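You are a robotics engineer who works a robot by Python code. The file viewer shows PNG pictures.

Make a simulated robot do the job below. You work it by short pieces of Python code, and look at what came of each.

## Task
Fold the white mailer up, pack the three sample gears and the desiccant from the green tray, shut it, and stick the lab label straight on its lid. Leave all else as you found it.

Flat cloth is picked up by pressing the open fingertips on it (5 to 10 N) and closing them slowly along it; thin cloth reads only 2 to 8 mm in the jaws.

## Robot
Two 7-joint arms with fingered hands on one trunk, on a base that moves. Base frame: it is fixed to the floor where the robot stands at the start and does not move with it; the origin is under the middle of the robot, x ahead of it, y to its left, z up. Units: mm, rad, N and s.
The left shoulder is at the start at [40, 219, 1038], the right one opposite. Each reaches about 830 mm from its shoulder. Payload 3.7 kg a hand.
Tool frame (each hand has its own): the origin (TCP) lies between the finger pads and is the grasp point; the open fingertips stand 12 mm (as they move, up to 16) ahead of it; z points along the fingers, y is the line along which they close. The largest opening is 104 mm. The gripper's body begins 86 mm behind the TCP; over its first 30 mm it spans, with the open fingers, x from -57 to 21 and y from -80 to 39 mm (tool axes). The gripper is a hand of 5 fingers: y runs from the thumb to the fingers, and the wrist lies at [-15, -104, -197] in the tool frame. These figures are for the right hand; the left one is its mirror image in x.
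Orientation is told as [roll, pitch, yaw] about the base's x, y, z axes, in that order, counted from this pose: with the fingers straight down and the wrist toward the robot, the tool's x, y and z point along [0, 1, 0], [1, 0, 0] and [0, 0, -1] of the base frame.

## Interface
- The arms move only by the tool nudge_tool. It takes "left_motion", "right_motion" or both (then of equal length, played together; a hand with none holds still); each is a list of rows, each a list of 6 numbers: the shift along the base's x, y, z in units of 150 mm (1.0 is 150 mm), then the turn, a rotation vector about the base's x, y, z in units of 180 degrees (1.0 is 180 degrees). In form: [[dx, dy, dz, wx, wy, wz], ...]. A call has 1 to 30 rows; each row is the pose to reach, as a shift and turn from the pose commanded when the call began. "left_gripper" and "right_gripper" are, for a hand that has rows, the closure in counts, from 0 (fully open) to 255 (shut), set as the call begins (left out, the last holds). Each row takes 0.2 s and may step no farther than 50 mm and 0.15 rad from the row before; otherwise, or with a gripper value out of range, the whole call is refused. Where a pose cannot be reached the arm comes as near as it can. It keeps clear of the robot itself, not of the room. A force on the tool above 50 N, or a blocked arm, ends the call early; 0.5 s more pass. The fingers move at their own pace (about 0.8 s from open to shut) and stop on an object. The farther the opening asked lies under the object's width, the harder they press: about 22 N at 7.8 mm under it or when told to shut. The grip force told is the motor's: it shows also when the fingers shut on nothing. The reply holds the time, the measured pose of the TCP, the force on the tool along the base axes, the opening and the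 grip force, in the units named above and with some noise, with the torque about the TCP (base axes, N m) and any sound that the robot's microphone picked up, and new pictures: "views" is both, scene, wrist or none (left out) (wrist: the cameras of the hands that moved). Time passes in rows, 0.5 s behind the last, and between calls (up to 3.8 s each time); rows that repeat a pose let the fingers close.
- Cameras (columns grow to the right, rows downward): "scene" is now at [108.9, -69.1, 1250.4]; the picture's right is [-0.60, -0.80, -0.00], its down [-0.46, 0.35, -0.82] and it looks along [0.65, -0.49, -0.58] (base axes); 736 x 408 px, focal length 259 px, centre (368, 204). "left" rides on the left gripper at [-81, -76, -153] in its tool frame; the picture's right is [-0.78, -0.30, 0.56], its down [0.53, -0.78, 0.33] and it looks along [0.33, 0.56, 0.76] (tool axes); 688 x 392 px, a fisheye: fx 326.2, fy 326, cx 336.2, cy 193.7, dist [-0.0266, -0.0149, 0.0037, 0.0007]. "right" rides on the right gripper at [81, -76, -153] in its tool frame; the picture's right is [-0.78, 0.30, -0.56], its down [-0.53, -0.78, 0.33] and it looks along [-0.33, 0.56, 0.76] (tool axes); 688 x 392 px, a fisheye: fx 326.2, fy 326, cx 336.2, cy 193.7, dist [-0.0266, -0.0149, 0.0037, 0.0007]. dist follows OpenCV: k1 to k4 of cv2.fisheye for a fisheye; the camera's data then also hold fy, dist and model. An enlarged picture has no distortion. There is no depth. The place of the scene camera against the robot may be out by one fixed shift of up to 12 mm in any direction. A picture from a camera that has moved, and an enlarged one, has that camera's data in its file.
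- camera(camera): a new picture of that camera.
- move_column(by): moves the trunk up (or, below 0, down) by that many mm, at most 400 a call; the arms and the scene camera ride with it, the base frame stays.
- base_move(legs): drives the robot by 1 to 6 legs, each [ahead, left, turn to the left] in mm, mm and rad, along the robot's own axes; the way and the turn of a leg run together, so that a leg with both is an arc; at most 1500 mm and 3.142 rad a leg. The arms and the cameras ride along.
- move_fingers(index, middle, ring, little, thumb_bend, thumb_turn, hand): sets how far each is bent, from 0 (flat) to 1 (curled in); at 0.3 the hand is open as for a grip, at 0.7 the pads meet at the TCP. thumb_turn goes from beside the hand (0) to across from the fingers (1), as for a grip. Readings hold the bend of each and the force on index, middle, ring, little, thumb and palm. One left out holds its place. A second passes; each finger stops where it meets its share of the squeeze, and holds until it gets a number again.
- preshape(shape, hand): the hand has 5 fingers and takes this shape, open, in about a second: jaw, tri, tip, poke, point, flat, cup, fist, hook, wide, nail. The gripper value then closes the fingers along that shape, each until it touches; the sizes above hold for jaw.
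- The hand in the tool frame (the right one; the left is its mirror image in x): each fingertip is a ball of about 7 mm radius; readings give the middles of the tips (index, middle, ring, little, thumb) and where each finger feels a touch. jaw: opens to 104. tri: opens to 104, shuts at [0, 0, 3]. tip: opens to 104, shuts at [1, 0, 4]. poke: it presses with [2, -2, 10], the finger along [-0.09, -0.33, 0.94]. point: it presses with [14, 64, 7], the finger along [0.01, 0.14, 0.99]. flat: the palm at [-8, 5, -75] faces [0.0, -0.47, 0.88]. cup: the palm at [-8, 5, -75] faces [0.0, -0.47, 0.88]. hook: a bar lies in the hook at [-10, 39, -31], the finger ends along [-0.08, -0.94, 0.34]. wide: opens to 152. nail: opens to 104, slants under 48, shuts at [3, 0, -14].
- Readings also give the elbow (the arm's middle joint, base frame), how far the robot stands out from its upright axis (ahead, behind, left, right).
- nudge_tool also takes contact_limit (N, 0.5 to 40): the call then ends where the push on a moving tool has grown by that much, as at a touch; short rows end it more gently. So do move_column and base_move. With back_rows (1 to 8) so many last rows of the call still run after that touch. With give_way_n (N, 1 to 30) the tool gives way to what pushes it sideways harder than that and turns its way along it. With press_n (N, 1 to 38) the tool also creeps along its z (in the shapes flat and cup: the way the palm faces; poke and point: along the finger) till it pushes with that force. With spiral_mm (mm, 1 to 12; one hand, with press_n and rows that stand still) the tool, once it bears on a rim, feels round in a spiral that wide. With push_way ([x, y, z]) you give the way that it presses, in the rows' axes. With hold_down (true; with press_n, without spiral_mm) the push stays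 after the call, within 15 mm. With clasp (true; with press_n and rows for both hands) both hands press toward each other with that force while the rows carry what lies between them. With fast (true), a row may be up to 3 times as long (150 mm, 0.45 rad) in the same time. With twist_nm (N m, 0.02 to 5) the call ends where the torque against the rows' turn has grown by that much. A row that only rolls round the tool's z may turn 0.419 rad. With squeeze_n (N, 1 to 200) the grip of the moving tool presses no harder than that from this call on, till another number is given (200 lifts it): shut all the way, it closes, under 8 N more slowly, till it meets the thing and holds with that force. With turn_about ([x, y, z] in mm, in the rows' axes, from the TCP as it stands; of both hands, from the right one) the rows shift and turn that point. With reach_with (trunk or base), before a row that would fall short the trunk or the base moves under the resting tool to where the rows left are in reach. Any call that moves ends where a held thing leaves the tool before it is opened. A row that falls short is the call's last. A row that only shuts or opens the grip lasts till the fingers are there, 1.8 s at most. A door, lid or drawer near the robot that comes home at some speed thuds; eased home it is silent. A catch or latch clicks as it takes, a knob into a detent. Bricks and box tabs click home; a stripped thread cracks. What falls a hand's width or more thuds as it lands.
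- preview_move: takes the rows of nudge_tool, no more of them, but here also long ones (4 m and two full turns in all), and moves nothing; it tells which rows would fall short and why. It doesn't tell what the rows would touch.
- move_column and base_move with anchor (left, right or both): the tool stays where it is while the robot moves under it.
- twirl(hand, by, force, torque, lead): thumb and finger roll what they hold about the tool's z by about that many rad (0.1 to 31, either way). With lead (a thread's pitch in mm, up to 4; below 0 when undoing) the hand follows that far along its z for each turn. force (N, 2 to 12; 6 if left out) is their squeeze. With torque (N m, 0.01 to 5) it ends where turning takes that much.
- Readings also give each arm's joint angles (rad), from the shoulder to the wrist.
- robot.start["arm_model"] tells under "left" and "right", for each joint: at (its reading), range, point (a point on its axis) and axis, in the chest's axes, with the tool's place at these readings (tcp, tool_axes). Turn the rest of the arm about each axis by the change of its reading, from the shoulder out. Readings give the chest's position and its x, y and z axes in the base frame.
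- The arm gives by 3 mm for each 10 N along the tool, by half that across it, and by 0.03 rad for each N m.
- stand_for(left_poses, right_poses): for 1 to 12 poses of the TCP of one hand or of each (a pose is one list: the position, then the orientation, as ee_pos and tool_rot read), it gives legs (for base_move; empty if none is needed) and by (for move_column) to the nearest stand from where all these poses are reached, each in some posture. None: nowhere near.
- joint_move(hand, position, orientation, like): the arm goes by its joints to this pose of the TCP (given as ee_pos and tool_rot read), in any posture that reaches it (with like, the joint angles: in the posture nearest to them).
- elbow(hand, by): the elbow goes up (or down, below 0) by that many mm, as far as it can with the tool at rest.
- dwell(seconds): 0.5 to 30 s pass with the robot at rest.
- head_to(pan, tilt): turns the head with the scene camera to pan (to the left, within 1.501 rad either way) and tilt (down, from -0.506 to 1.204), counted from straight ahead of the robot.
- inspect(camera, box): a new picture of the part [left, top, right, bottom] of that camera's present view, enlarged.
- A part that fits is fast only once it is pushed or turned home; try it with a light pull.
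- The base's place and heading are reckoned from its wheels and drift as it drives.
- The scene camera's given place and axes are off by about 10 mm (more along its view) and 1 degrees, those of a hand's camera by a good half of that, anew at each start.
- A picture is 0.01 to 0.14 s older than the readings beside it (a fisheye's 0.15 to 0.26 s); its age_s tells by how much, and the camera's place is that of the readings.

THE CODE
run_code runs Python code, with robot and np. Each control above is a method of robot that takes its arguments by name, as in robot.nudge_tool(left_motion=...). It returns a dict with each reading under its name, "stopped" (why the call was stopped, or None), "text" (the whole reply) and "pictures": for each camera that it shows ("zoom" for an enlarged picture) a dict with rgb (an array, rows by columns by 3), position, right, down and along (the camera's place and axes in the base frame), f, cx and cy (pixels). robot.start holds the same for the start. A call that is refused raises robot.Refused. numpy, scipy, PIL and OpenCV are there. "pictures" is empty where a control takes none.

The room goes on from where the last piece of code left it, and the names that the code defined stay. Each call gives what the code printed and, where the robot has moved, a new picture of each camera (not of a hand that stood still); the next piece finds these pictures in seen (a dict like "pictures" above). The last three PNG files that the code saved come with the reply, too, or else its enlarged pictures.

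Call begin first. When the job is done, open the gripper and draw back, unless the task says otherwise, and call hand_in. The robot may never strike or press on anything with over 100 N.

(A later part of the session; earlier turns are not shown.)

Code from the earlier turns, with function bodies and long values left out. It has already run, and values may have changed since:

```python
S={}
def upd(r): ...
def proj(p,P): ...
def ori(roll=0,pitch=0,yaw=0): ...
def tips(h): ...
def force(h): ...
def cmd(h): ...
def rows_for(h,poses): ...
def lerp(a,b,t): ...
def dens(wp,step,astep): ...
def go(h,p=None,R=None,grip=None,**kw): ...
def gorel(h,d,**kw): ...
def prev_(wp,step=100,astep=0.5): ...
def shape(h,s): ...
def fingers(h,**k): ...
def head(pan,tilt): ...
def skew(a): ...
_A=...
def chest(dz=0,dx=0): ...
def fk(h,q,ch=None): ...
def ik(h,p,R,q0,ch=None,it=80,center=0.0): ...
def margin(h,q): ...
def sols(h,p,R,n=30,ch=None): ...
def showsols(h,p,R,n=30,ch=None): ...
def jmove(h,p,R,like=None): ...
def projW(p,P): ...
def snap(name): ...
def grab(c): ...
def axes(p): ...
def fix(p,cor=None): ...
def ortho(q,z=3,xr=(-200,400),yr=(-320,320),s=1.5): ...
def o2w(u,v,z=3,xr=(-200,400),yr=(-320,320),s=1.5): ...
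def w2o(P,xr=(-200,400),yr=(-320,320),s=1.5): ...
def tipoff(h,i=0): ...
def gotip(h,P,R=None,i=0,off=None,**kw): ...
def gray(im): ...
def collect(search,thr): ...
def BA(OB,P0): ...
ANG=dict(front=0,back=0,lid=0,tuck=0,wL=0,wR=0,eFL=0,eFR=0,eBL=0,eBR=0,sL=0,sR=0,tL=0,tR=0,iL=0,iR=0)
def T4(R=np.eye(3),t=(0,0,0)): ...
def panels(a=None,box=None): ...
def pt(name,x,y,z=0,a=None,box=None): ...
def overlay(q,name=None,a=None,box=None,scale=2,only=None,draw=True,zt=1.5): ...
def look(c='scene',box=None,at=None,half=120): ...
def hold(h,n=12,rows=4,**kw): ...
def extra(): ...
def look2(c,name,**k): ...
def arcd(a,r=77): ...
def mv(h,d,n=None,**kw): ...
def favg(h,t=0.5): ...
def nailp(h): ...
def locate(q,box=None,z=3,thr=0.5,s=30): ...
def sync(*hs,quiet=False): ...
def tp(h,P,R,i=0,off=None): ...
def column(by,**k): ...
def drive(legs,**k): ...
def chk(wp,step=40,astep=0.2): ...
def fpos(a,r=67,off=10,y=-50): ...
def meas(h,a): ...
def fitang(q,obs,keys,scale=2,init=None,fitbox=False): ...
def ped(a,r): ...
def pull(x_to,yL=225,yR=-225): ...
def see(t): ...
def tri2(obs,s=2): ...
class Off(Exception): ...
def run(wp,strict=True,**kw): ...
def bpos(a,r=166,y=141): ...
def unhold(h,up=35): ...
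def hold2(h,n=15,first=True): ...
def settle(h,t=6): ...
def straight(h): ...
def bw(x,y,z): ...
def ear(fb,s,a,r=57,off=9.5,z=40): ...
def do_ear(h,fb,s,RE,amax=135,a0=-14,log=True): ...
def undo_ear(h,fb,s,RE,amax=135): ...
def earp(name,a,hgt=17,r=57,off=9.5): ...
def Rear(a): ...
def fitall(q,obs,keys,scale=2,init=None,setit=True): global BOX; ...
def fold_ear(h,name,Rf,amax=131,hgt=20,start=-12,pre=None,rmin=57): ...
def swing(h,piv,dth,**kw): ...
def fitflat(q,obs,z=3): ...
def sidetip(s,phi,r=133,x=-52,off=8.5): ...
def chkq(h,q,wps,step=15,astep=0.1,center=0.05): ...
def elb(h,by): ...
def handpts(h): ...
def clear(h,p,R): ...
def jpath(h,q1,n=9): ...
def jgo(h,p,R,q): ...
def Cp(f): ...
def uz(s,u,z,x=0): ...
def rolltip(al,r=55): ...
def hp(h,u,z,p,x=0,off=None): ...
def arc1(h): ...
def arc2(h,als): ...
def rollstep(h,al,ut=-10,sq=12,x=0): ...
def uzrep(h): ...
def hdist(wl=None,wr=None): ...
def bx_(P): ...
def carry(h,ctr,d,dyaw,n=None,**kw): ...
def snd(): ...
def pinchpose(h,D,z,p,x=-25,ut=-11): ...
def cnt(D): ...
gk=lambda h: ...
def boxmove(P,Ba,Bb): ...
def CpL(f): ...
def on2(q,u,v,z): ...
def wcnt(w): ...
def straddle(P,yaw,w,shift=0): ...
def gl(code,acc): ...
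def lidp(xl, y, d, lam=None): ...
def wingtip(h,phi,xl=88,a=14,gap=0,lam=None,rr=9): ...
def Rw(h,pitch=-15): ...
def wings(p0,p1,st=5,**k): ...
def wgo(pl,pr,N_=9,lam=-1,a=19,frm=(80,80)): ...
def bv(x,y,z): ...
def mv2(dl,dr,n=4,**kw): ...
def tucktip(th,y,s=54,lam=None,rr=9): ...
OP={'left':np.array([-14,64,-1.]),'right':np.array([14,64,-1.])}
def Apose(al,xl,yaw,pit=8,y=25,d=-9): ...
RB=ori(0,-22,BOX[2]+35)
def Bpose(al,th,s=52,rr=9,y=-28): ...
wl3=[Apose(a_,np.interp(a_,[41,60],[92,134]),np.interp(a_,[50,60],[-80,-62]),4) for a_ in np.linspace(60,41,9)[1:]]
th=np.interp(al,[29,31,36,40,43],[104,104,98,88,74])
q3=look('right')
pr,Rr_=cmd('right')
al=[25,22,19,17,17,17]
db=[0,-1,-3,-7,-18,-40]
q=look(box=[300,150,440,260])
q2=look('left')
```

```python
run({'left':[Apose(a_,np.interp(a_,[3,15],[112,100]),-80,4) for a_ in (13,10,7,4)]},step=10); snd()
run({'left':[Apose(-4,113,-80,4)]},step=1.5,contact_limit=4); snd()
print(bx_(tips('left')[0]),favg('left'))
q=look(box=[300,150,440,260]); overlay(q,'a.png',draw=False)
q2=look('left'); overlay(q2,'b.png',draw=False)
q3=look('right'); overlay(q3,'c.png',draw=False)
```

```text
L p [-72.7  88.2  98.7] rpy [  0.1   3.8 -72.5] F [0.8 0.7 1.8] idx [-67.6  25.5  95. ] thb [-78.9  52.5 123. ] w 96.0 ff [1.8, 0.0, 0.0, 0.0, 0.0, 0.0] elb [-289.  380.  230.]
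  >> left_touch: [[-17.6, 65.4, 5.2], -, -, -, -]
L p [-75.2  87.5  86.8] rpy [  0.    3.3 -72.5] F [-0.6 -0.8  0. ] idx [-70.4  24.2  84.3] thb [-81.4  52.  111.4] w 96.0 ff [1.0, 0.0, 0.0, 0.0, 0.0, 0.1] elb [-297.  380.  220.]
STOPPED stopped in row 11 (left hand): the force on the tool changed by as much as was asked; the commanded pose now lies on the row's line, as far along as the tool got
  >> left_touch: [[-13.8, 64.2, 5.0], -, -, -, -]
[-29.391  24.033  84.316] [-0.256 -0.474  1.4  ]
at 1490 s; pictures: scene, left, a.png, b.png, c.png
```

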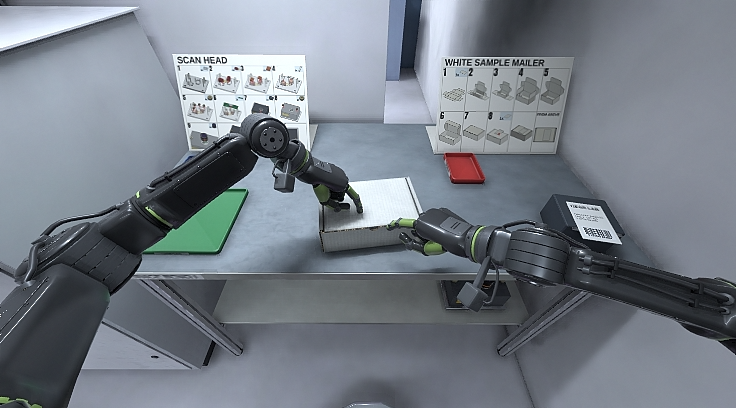

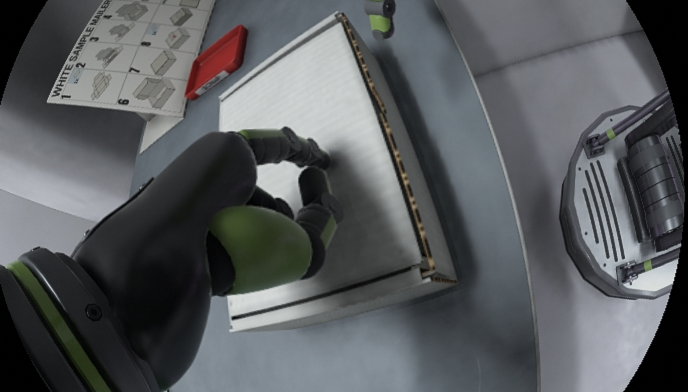

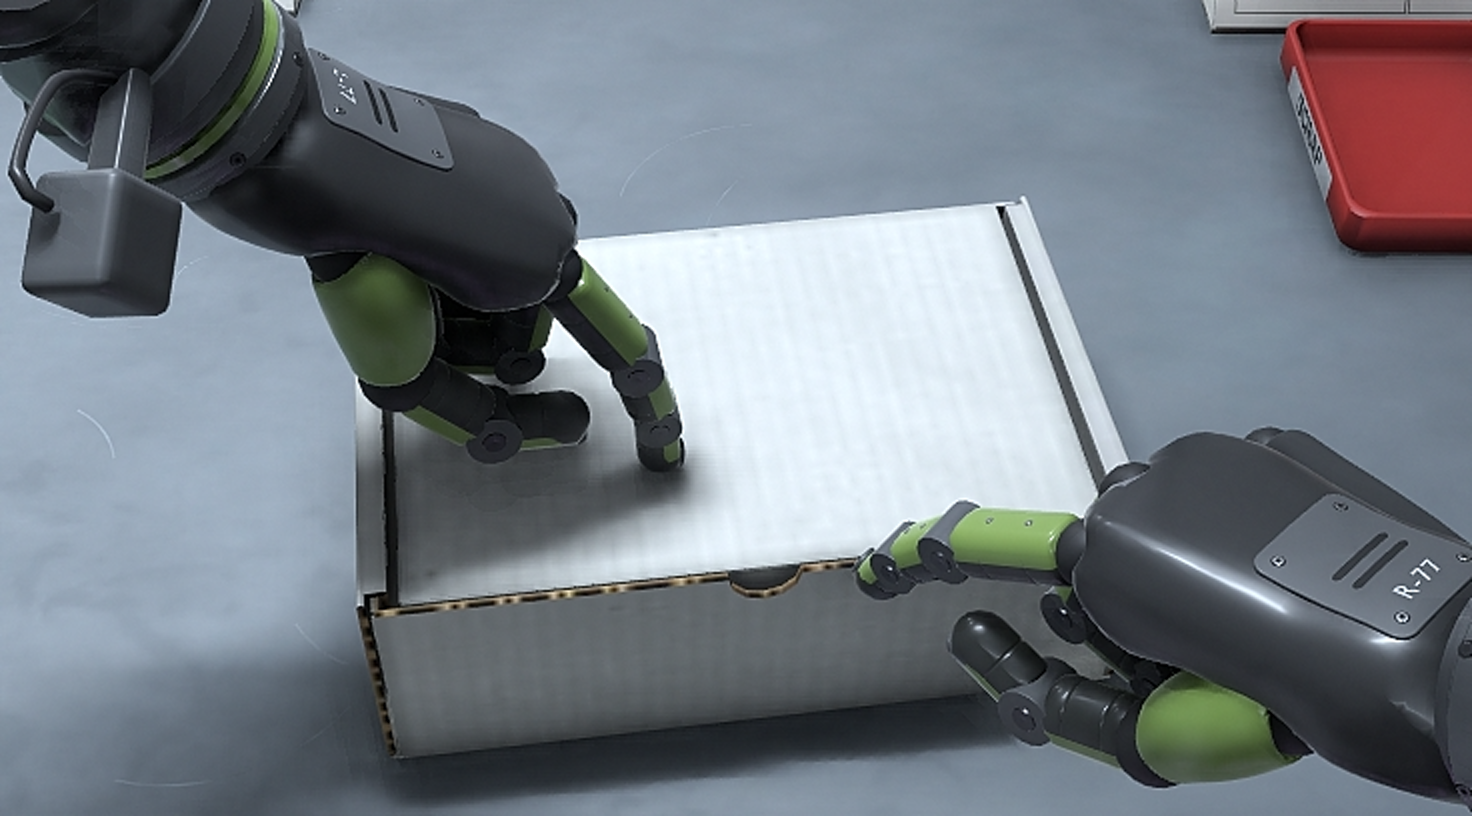

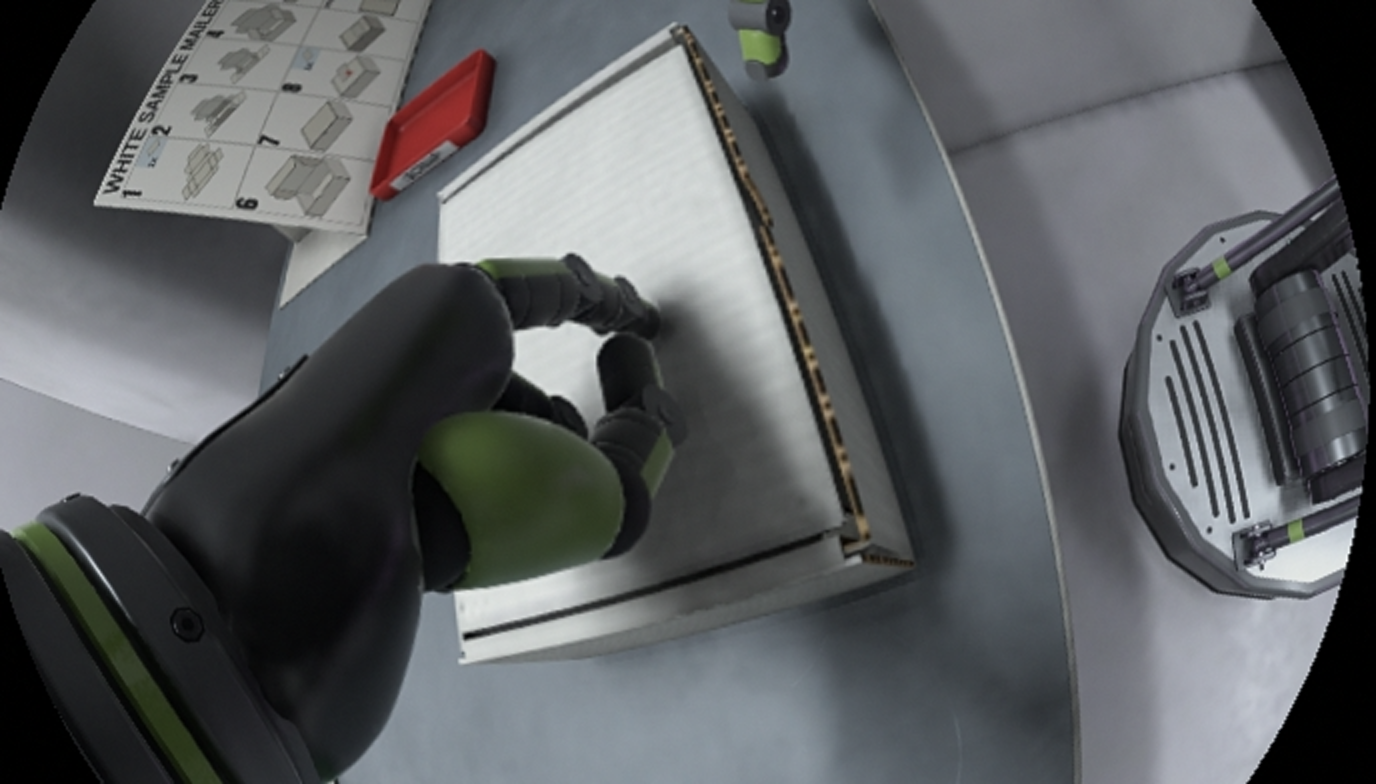

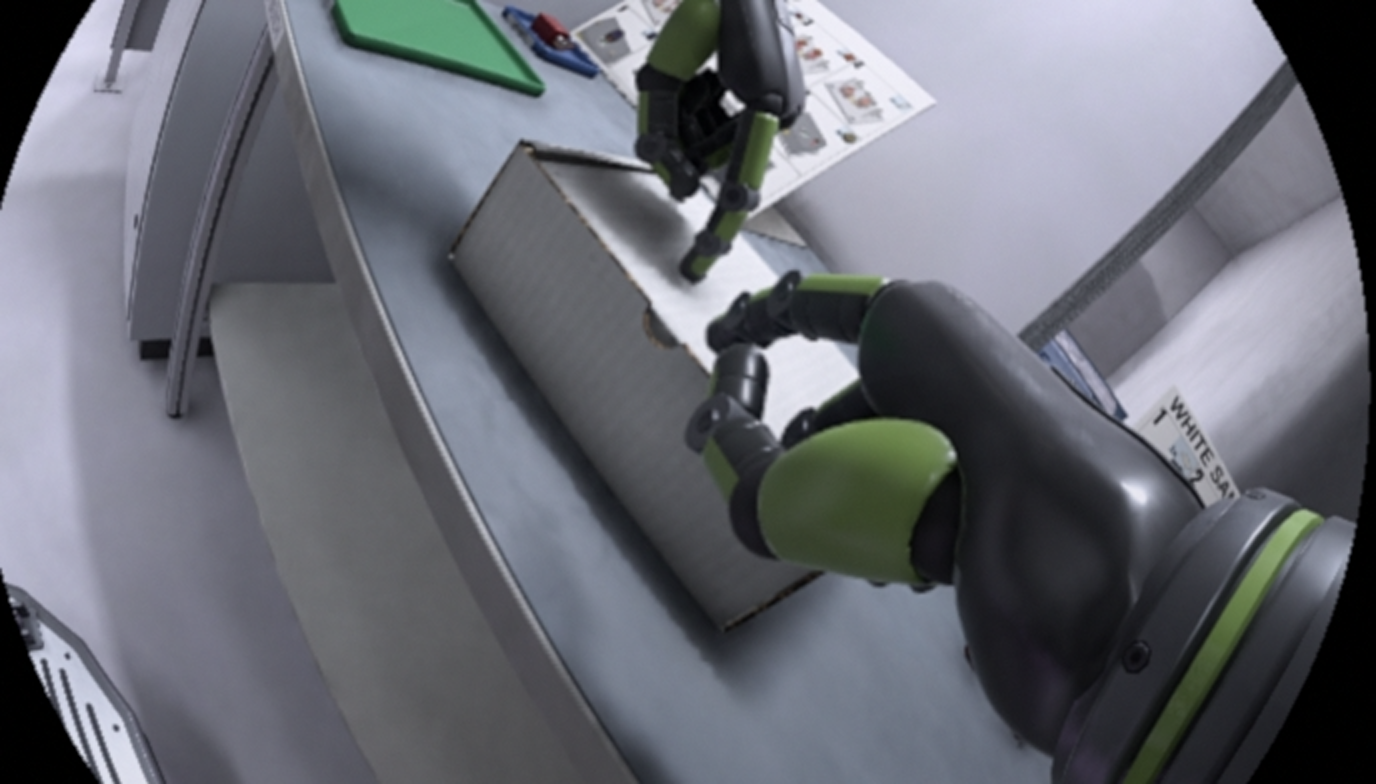

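```python
mv('left',(0,0,-1),quiet=True)
wr=[tp('right',bw(-150,-120,150),RB,off=OP['right']),tp('right',np.array([-150,-260,175.]),ori(0,0,40),off=OP['right'])]
chk({'right':wr}); run({'right':wr})
upd(robot.dwell(seconds=12)); print(S['left_mean force'],S['left_finger forces'])
for i in range(4):
    mv('left',(0,0,3),n=2,quiet=True); print(bx_(tips('left')[0]).round(1),S['left_finger forces'][0])
mv('left',(0,0,30),n=3)
upd(robot.dwell(seconds=3))
q=look(box=[300,150,440,260]); overlay(q,'a.png',draw=False)
q2=look('left'); overlay(q2,'b.png',draw=False)
q3=look('right'); overlay(q3,'c.png',draw=False)
```

```text
right min margin,joint,row (np.float64(0.13), 4, 2, 7) err 0.0 elbow|y| 528 q [ 1.14  1.44 -0.94  2.05  1.7  -1.13 -0.13]
R p [-187.5 -310.8  179.6] rpy [ 0.3  0.1 40.1] F [0.6 0.2 0.1] idx [-149.7 -259.5  180. ] thb [-175.3 -277.3  206.4] w 96.0 ff [0.0, 0.0, 0.0, 0.1, 0.0, 0.0] elb [-513. -531.  320.]
  >> left_touch: [[-11.2, 67.0, 5.3], -, -, -, -]
[-0.47, 0.26, 3.4] [3.8, 0.0, 0.0, 0.1, 0.0, 0.0]
[-30.8  25.1  85.5] 0.7
[-29.6  26.6  87.1] 0.0
[-29.7  25.2  90.3] 0.0
[-29.3  24.1  92.7] 0.0
L p [-75.5  89.5 127.6] rpy [  0.2   3.9 -72.4] F [-0.7 -0.  -0.1] idx [-70.1  25.  123.1] thb [-81.7  53.8 151.8] w 0.0 ff [0.1, 0.1, 0.0, 0.0, 0.0, 0.0] elb [-287.  379.  241.]
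at 1513 s; pictures: scene, right, left, a.png, b.png, c.png
```

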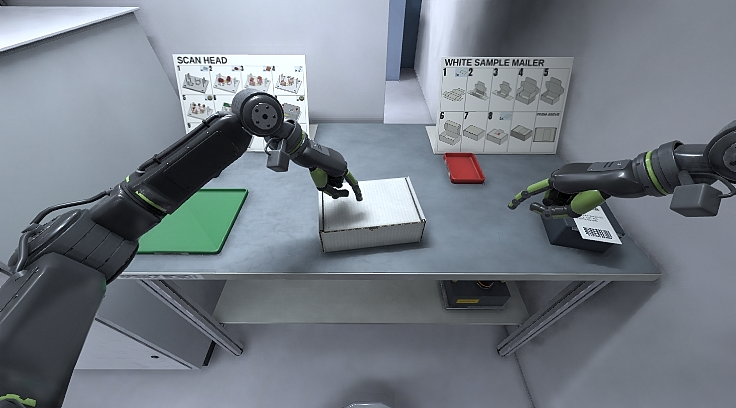

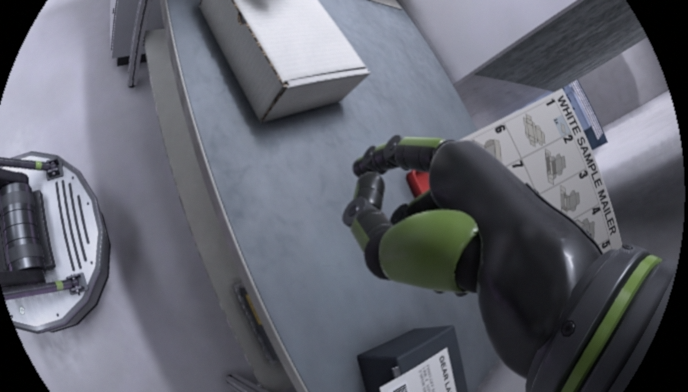

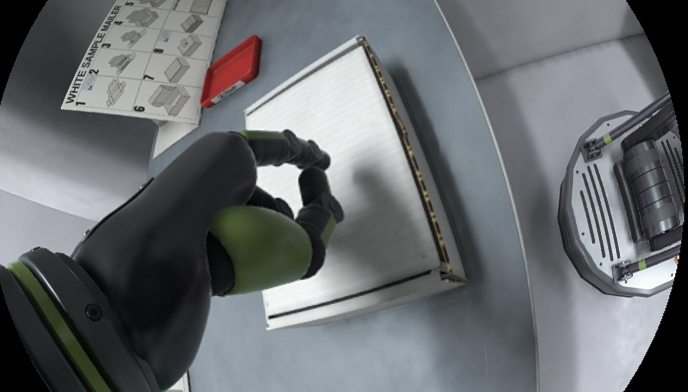

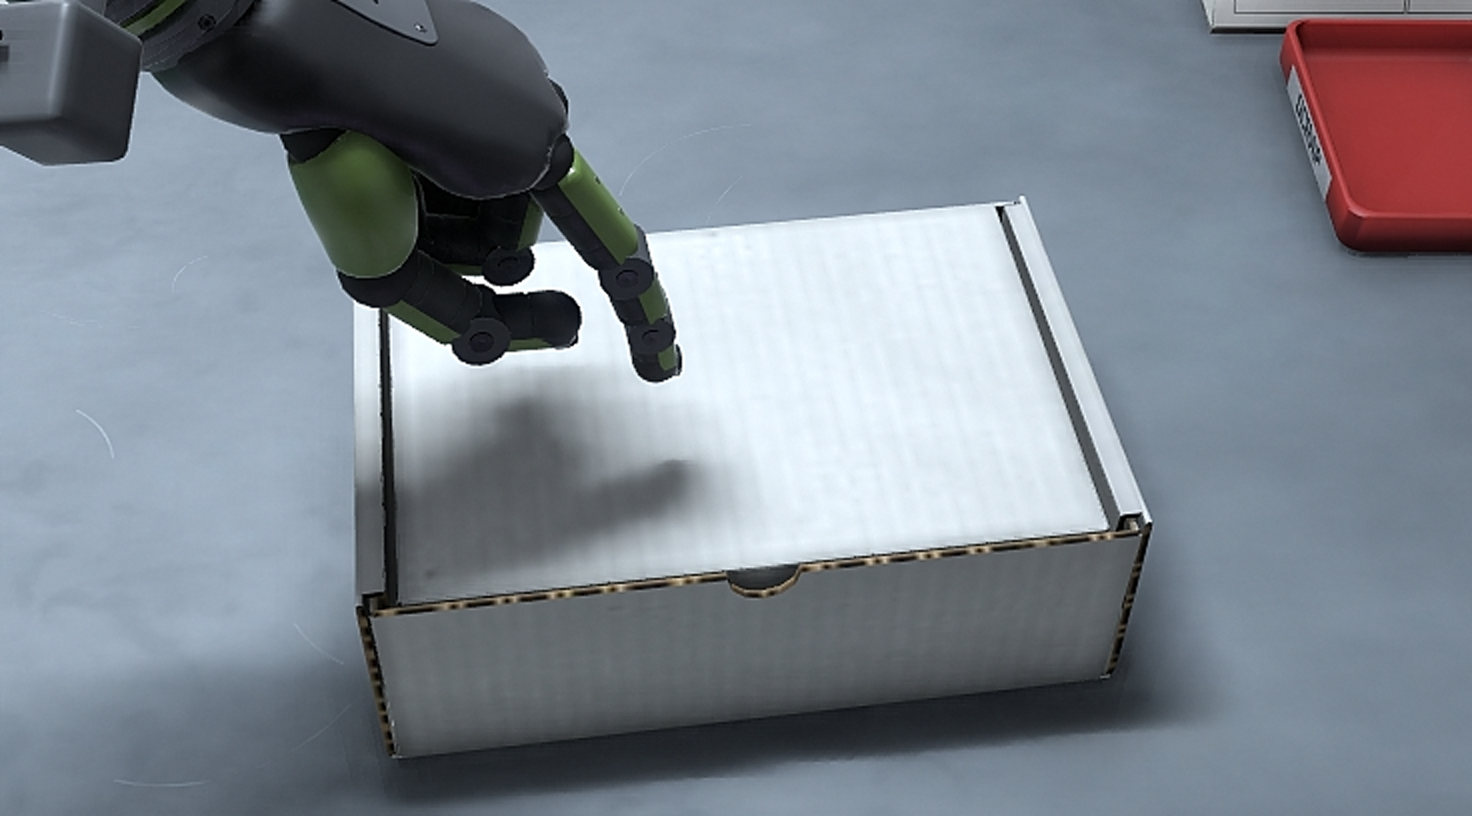

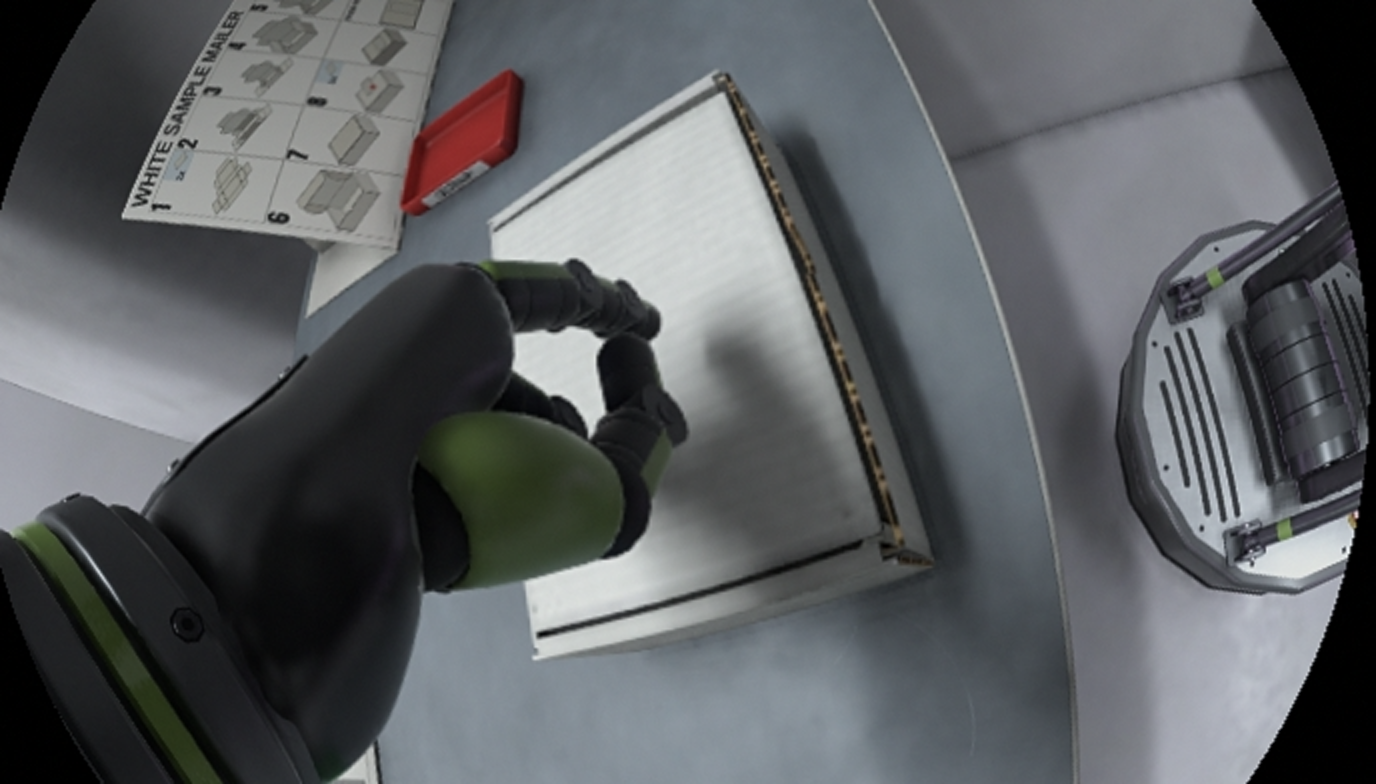

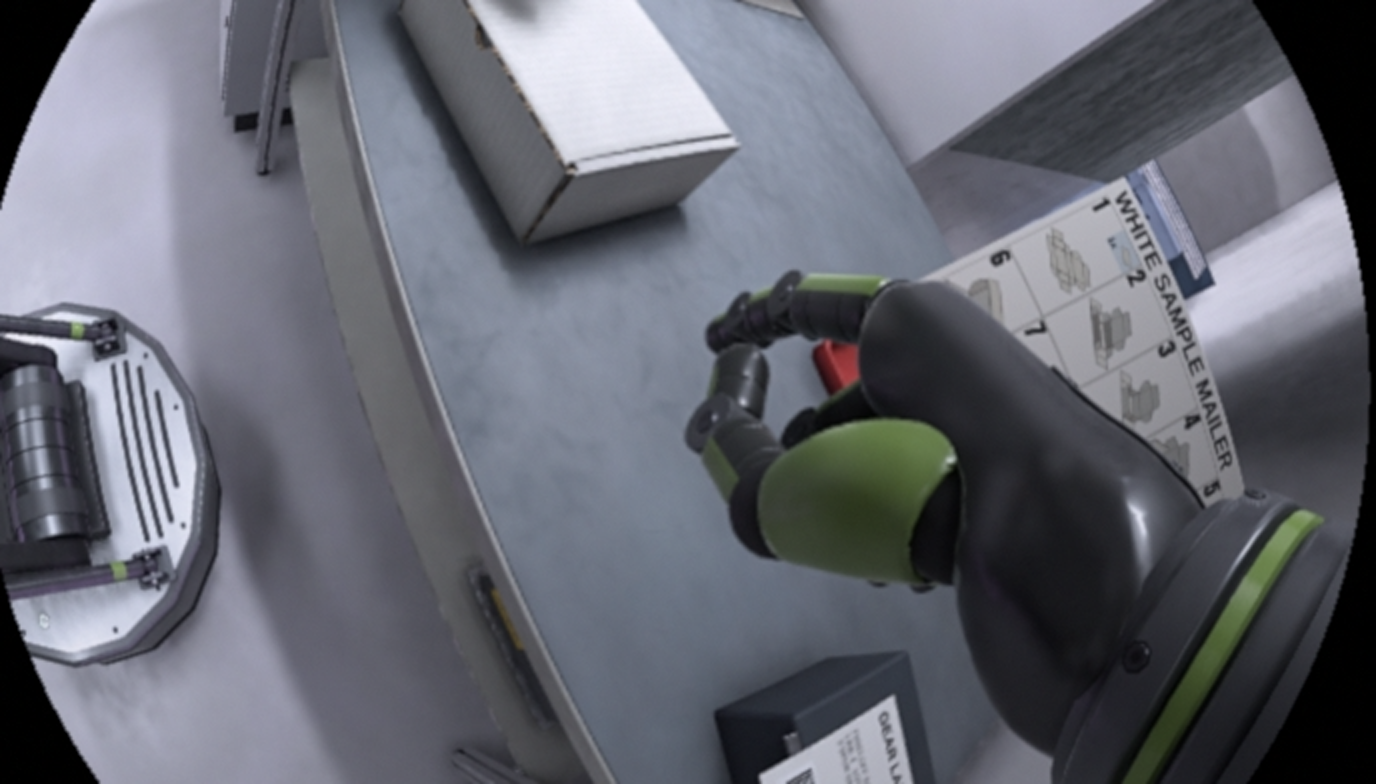

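```python
wl=[tp('left',bw(-40,120,170),ori(0,4,-60),off=OP['left']),tp('left',np.array([-150,260,175.]),ori(0,0,-40),off=OP['left'])]
chk({'left':wl}); run({'left':wl})
run({'right':[tp('right',np.array([-120,-200,200.]),ori(0,0,30),off=OP['right'])]})
head(-0.55,0.55)
qs=look()
print(proj(qs,np.array([-60,-505,75.])), proj(qs,np.array([300,-400,100.])))
```

```text
left min margin,joint,row (np.float64(0.41), 4, 6, 7) err 0.0 elbow|y| 539 q [ 1.23  1.51 -1.05  2.1   1.7  -1.09 -0.1 ]
L p [-189.3  310.9  173. ] rpy [  0.    0.4 -40.4] F [-0.5  0.5  0.2] idx [-150.4  258.9  172.4] thb [-176.7  278.3  199.2] w 0.0 ff [0.0, 0.0, 0.1, 0.0, 0.1, 0.0] elb [-502.  537.  312.]
R p [-165.4 -242.3  204.4] rpy [ 0.1 -0.2 30.2] F [ 0.5 -0.4  0.4] idx [-119.2 -198.3  205.1] thb [-147.7 -211.4  231.2] w 96.0 ff [0.1, 0.1, 0.1, 0.0, 0.0, 0.0] elb [-445. -506.  320.]
[[424.004 235.485]] [[337.157 187.565]]
at 1518 s; pictures: scene, right, left
```

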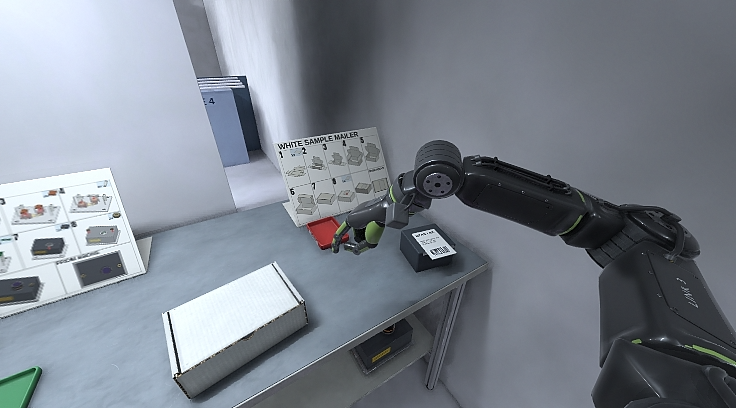

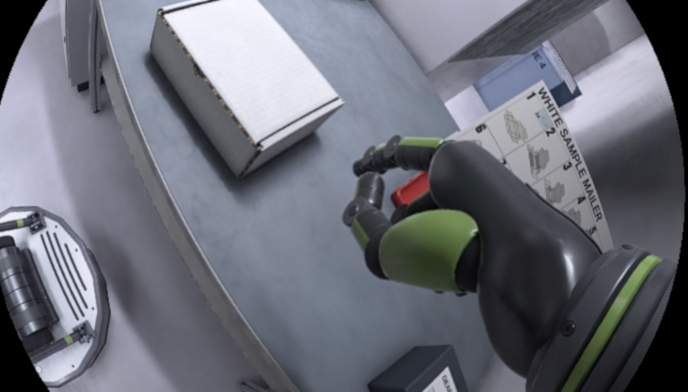

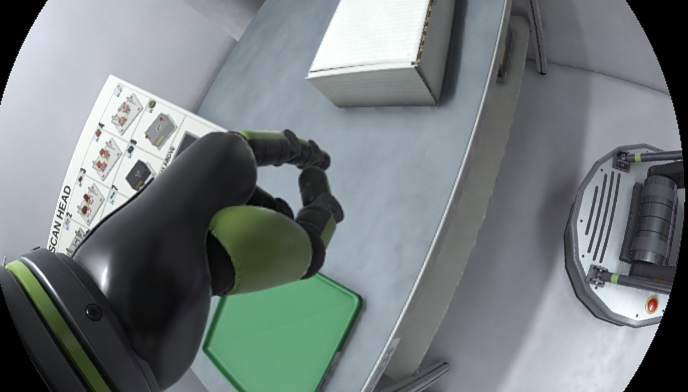

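```python
qd=look(box=[372,212,492,280]); overlay(qd,'a.png',draw=False)
qc=look(box=[280,150,402,218]); overlay(qc,'b.png',draw=False)
```

```text
at 1518 s; pictures: a.png, b.png
```

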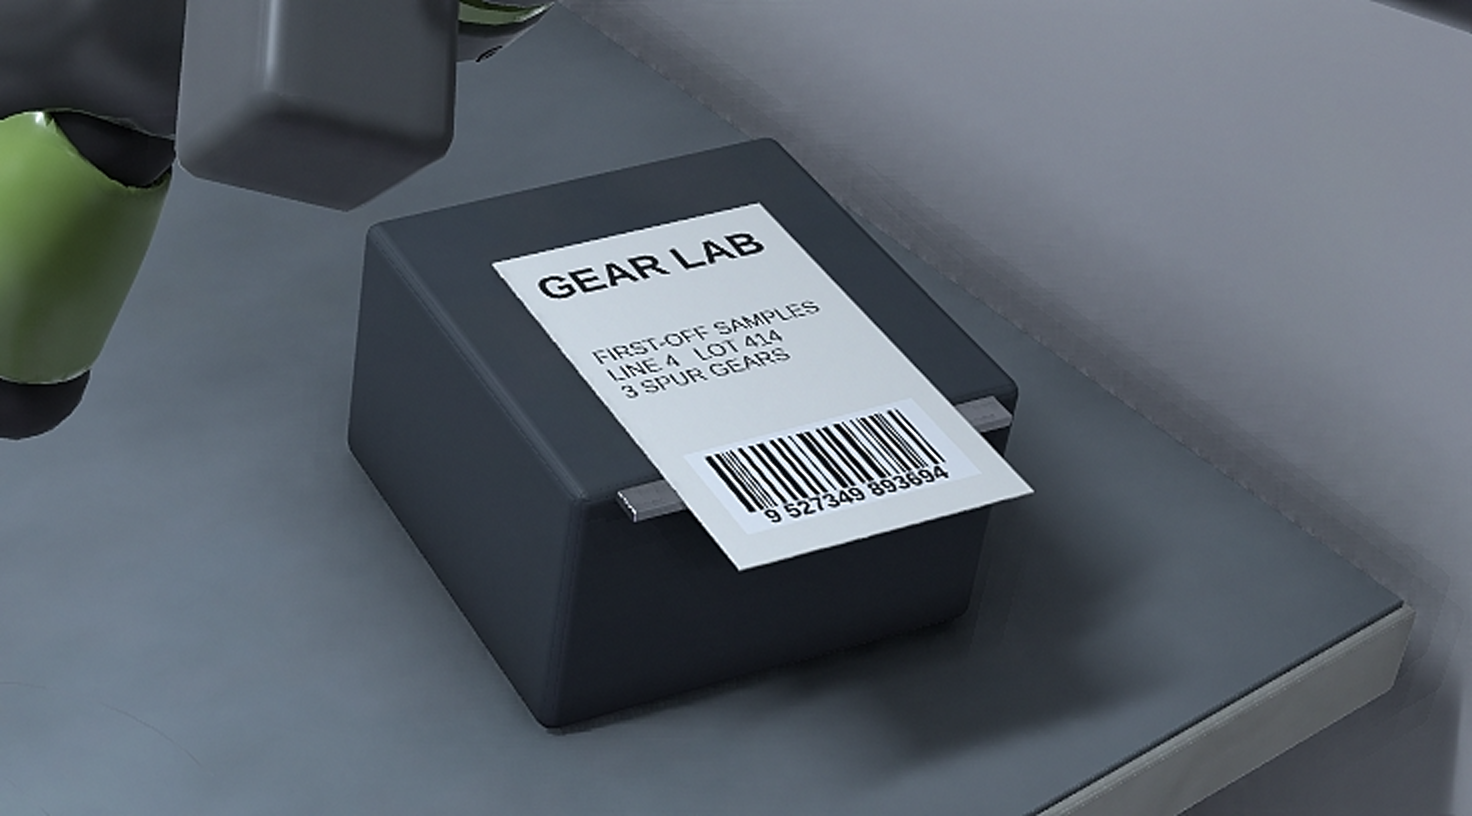

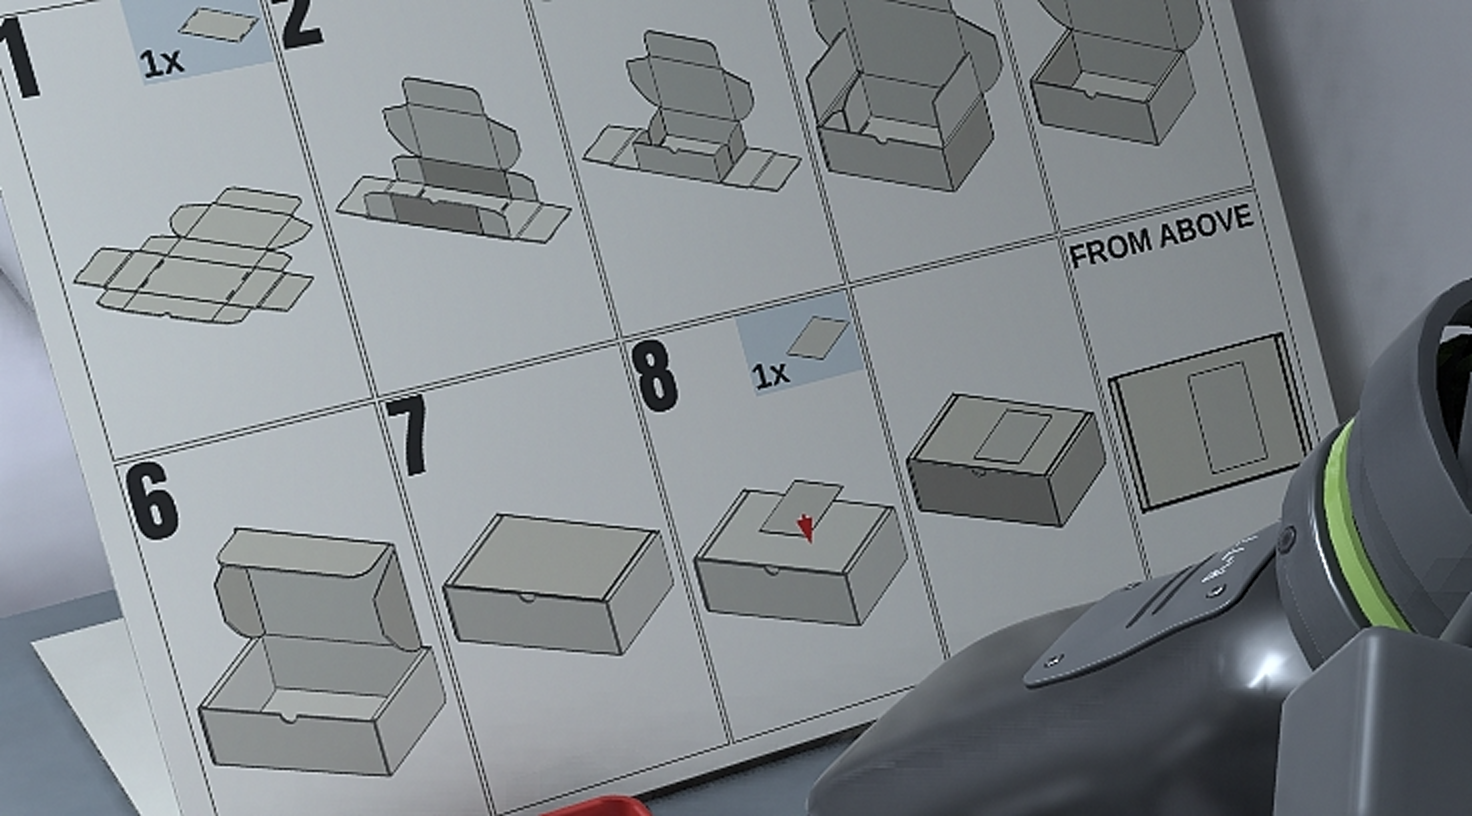

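```python
import cv2
Hm=cv2.getPerspectiveTransform(np.float32([[1109,380],[1284,334],[1314,462],[1143,511]]),np.float32([[78,118.5],[78,-118.5],[-78,-118.5],[-78,118.5]]))
print(cv2.perspectiveTransform(np.float32([[[1188,376],[1241,362],[1267,457],[1213,474]]]),Hm).round(0))
LC0=[(492,263),(759,203),(1036,491),(739,571)]
for z_ in (70,75,80): print(z_,[on2(qd,u,v,z_).round(0).tolist() for u,v in LC0])
Rv=ori(0,-25,-5)
wp={'right':[(np.array([-170,-400,215.]),ori(0,-10,10)),(np.array([-140,-530,190.]),Rv)]}
chk(wp); print(clear('right',*wp['right'][-1]))
```

```text
[[[ 59.  19.]
  [ 59. -54.]
  [-57. -58.]
  [-59.  18.]]]
70 [[-30.0, -483.0, 70.0], [-47.0, -558.0, 70.0], [-159.0, -535.0, 70.0], [-143.0, -459.0, 70.0]]
75 [[-35.0, -479.0, 75.0], [-51.0, -553.0, 75.0], [-163.0, -530.0, 75.0], [-147.0, -454.0, 75.0]]
80 [[-40.0, -474.0, 80.0], [-56.0, -548.0, 80.0], [-166.0, -524.0, 80.0], [-150.0, -450.0, 80.0]]
right min margin,joint,row (np.float64(0.38), 4, 0, 8) err 0.0 elbow|y| 529 q [ 1.08  1.8  -1.19  1.85  1.32 -0.38  0.37]
{'table': 207, 'disp': 122, 'tray': 805, 'box': 362, 'lid': 343}
at 1518 s; pictures: none, as the robot has not moved
```

```python
run(wp)
qr=look('right'); overlay(qr,'a.png',draw=False)
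Rk=ori(0,-90,-12.5); Pk=np.array([-142,-494,73.])
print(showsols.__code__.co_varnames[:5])
showsols('right',Pk,Rk)
print(_A['right'] if 'right' in _A else _A)
```

```text
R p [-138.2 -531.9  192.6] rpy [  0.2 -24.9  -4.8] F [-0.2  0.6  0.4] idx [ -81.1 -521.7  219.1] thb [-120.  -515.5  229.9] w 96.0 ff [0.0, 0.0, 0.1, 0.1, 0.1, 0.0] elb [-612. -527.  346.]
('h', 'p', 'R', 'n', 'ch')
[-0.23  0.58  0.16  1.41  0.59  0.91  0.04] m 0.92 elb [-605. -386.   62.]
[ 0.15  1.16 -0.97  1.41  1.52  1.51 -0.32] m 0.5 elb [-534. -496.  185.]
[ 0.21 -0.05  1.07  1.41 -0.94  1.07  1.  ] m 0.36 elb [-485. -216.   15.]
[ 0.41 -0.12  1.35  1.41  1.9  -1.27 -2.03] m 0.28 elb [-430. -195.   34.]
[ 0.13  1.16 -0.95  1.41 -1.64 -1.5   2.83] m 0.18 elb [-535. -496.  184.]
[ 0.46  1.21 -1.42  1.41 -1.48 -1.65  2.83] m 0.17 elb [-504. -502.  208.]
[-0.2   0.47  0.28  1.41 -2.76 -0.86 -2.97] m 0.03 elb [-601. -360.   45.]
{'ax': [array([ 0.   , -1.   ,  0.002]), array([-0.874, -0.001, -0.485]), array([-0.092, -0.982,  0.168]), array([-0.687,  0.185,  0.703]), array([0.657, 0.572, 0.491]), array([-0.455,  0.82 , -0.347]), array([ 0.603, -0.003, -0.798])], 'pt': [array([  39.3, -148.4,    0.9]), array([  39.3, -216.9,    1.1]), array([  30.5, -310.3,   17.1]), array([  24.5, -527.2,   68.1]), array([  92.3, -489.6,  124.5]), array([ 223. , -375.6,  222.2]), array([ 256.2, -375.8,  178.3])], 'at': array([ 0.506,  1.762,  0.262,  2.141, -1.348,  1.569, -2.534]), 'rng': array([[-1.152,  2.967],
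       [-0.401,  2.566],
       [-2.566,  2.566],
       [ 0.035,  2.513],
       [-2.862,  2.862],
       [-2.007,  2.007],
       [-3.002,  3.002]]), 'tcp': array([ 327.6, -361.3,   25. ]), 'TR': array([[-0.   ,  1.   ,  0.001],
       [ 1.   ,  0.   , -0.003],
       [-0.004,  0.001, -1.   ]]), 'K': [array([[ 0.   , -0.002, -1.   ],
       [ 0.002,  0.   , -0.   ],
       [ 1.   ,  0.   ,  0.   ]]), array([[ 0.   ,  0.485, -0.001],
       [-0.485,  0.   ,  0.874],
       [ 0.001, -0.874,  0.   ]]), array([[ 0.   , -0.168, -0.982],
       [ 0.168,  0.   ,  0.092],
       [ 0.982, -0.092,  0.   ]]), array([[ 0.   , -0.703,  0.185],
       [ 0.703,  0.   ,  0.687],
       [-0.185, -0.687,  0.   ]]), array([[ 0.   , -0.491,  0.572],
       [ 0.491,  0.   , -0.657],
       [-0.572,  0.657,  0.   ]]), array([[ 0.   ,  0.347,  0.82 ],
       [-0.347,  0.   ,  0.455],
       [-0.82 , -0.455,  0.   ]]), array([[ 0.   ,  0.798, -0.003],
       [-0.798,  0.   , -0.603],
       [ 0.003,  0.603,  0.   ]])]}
at 1522 s; pictures: scene, right, a.png
```

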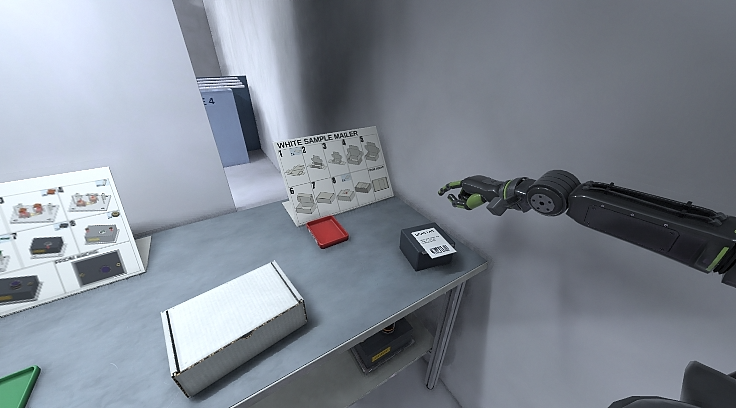

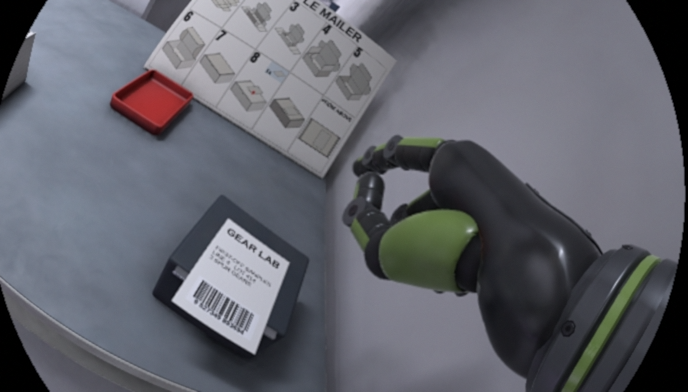

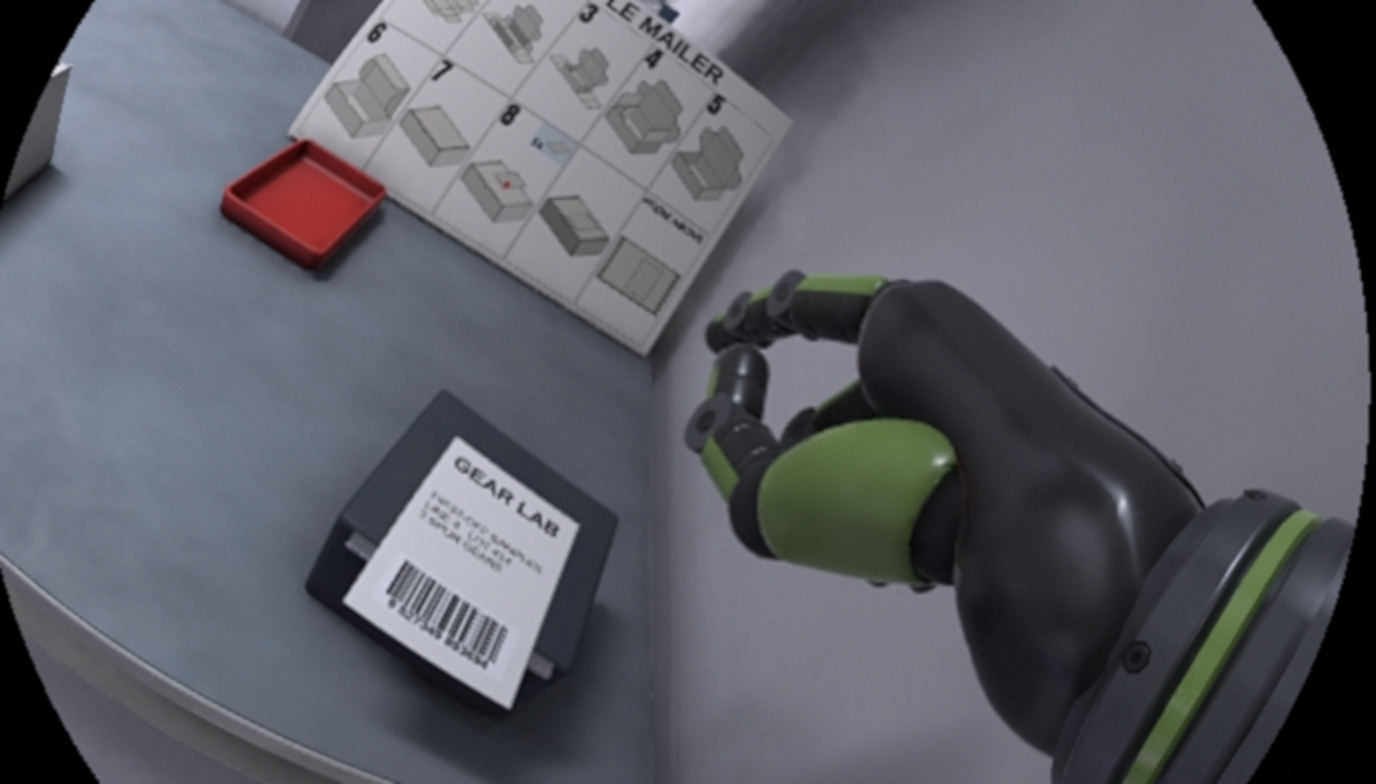

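```python
LC1=[(457,436),(580,524),(510,709),(344,601)]
LAB=[]
for a_,b_ in zip(LC0,LC1):
    P_,e_=tri2([(qd,)+a_,(qr,)+b_]); LAB.append(P_); print(P_.round(1),np.round(e_,1))
LAB=np.array(LAB)
print('len',np.linalg.norm(LAB[0]-LAB[3]),np.linalg.norm(LAB[1]-LAB[2]),'wid',np.linalg.norm(LAB[0]-LAB[1]),np.linalg.norm(LAB[3]-LAB[2]))
ax_=(LAB[0]+LAB[1]-LAB[2]-LAB[3])/2; print('yaw',np.degrees(np.arctan2(ax_[1],ax_[0])))
for nm,a_,b_ in [('barL',(636,512),(346,544)),('barR',(1013,418),(550,672)),('top FL',(580,497),(343,516)),('top BL',(371,227),(444,391)),('foot FL',(550,728),(306,586))]:
    P_,e_=tri2([(qd,)+a_,(qr,)+b_]); print(nm,P_.round(1),np.round(e_,1))
qz=look('right',box=[275,95,365,175]); overlay(qz,'a.png',draw=False)
qz2=look('right',box=[150,200,320,370]); overlay(qz2,'b.png',draw=False)
```

```text
[ -36.3 -477.3   77.3] [0.8 0.8]
[ -51.7 -551.8   77. ] [1.1 1.1]
[-162.7 -528.8   75.7] [0.5 0.5]
[-146.3 -454.2   75.3] [0.6 0.6]
len 112.45981665403984 113.36179353253557 wid 76.08569092222643 76.45108475394878
yaw -11.74885739862844
barL [-121.6 -447.2   76. ] [0.1 0.1]
barR [-139.8 -545.8   74.1] [2. 2.]
top FL [-109.  -441.9   73.8] [0.7 0.7]
top BL [  -6.7 -463.3   74. ] [0.2 0.2]
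foot FL [-109.7 -441.3    3.2] [1.7 1.7]
at 1522 s; pictures: a.png, b.png
```

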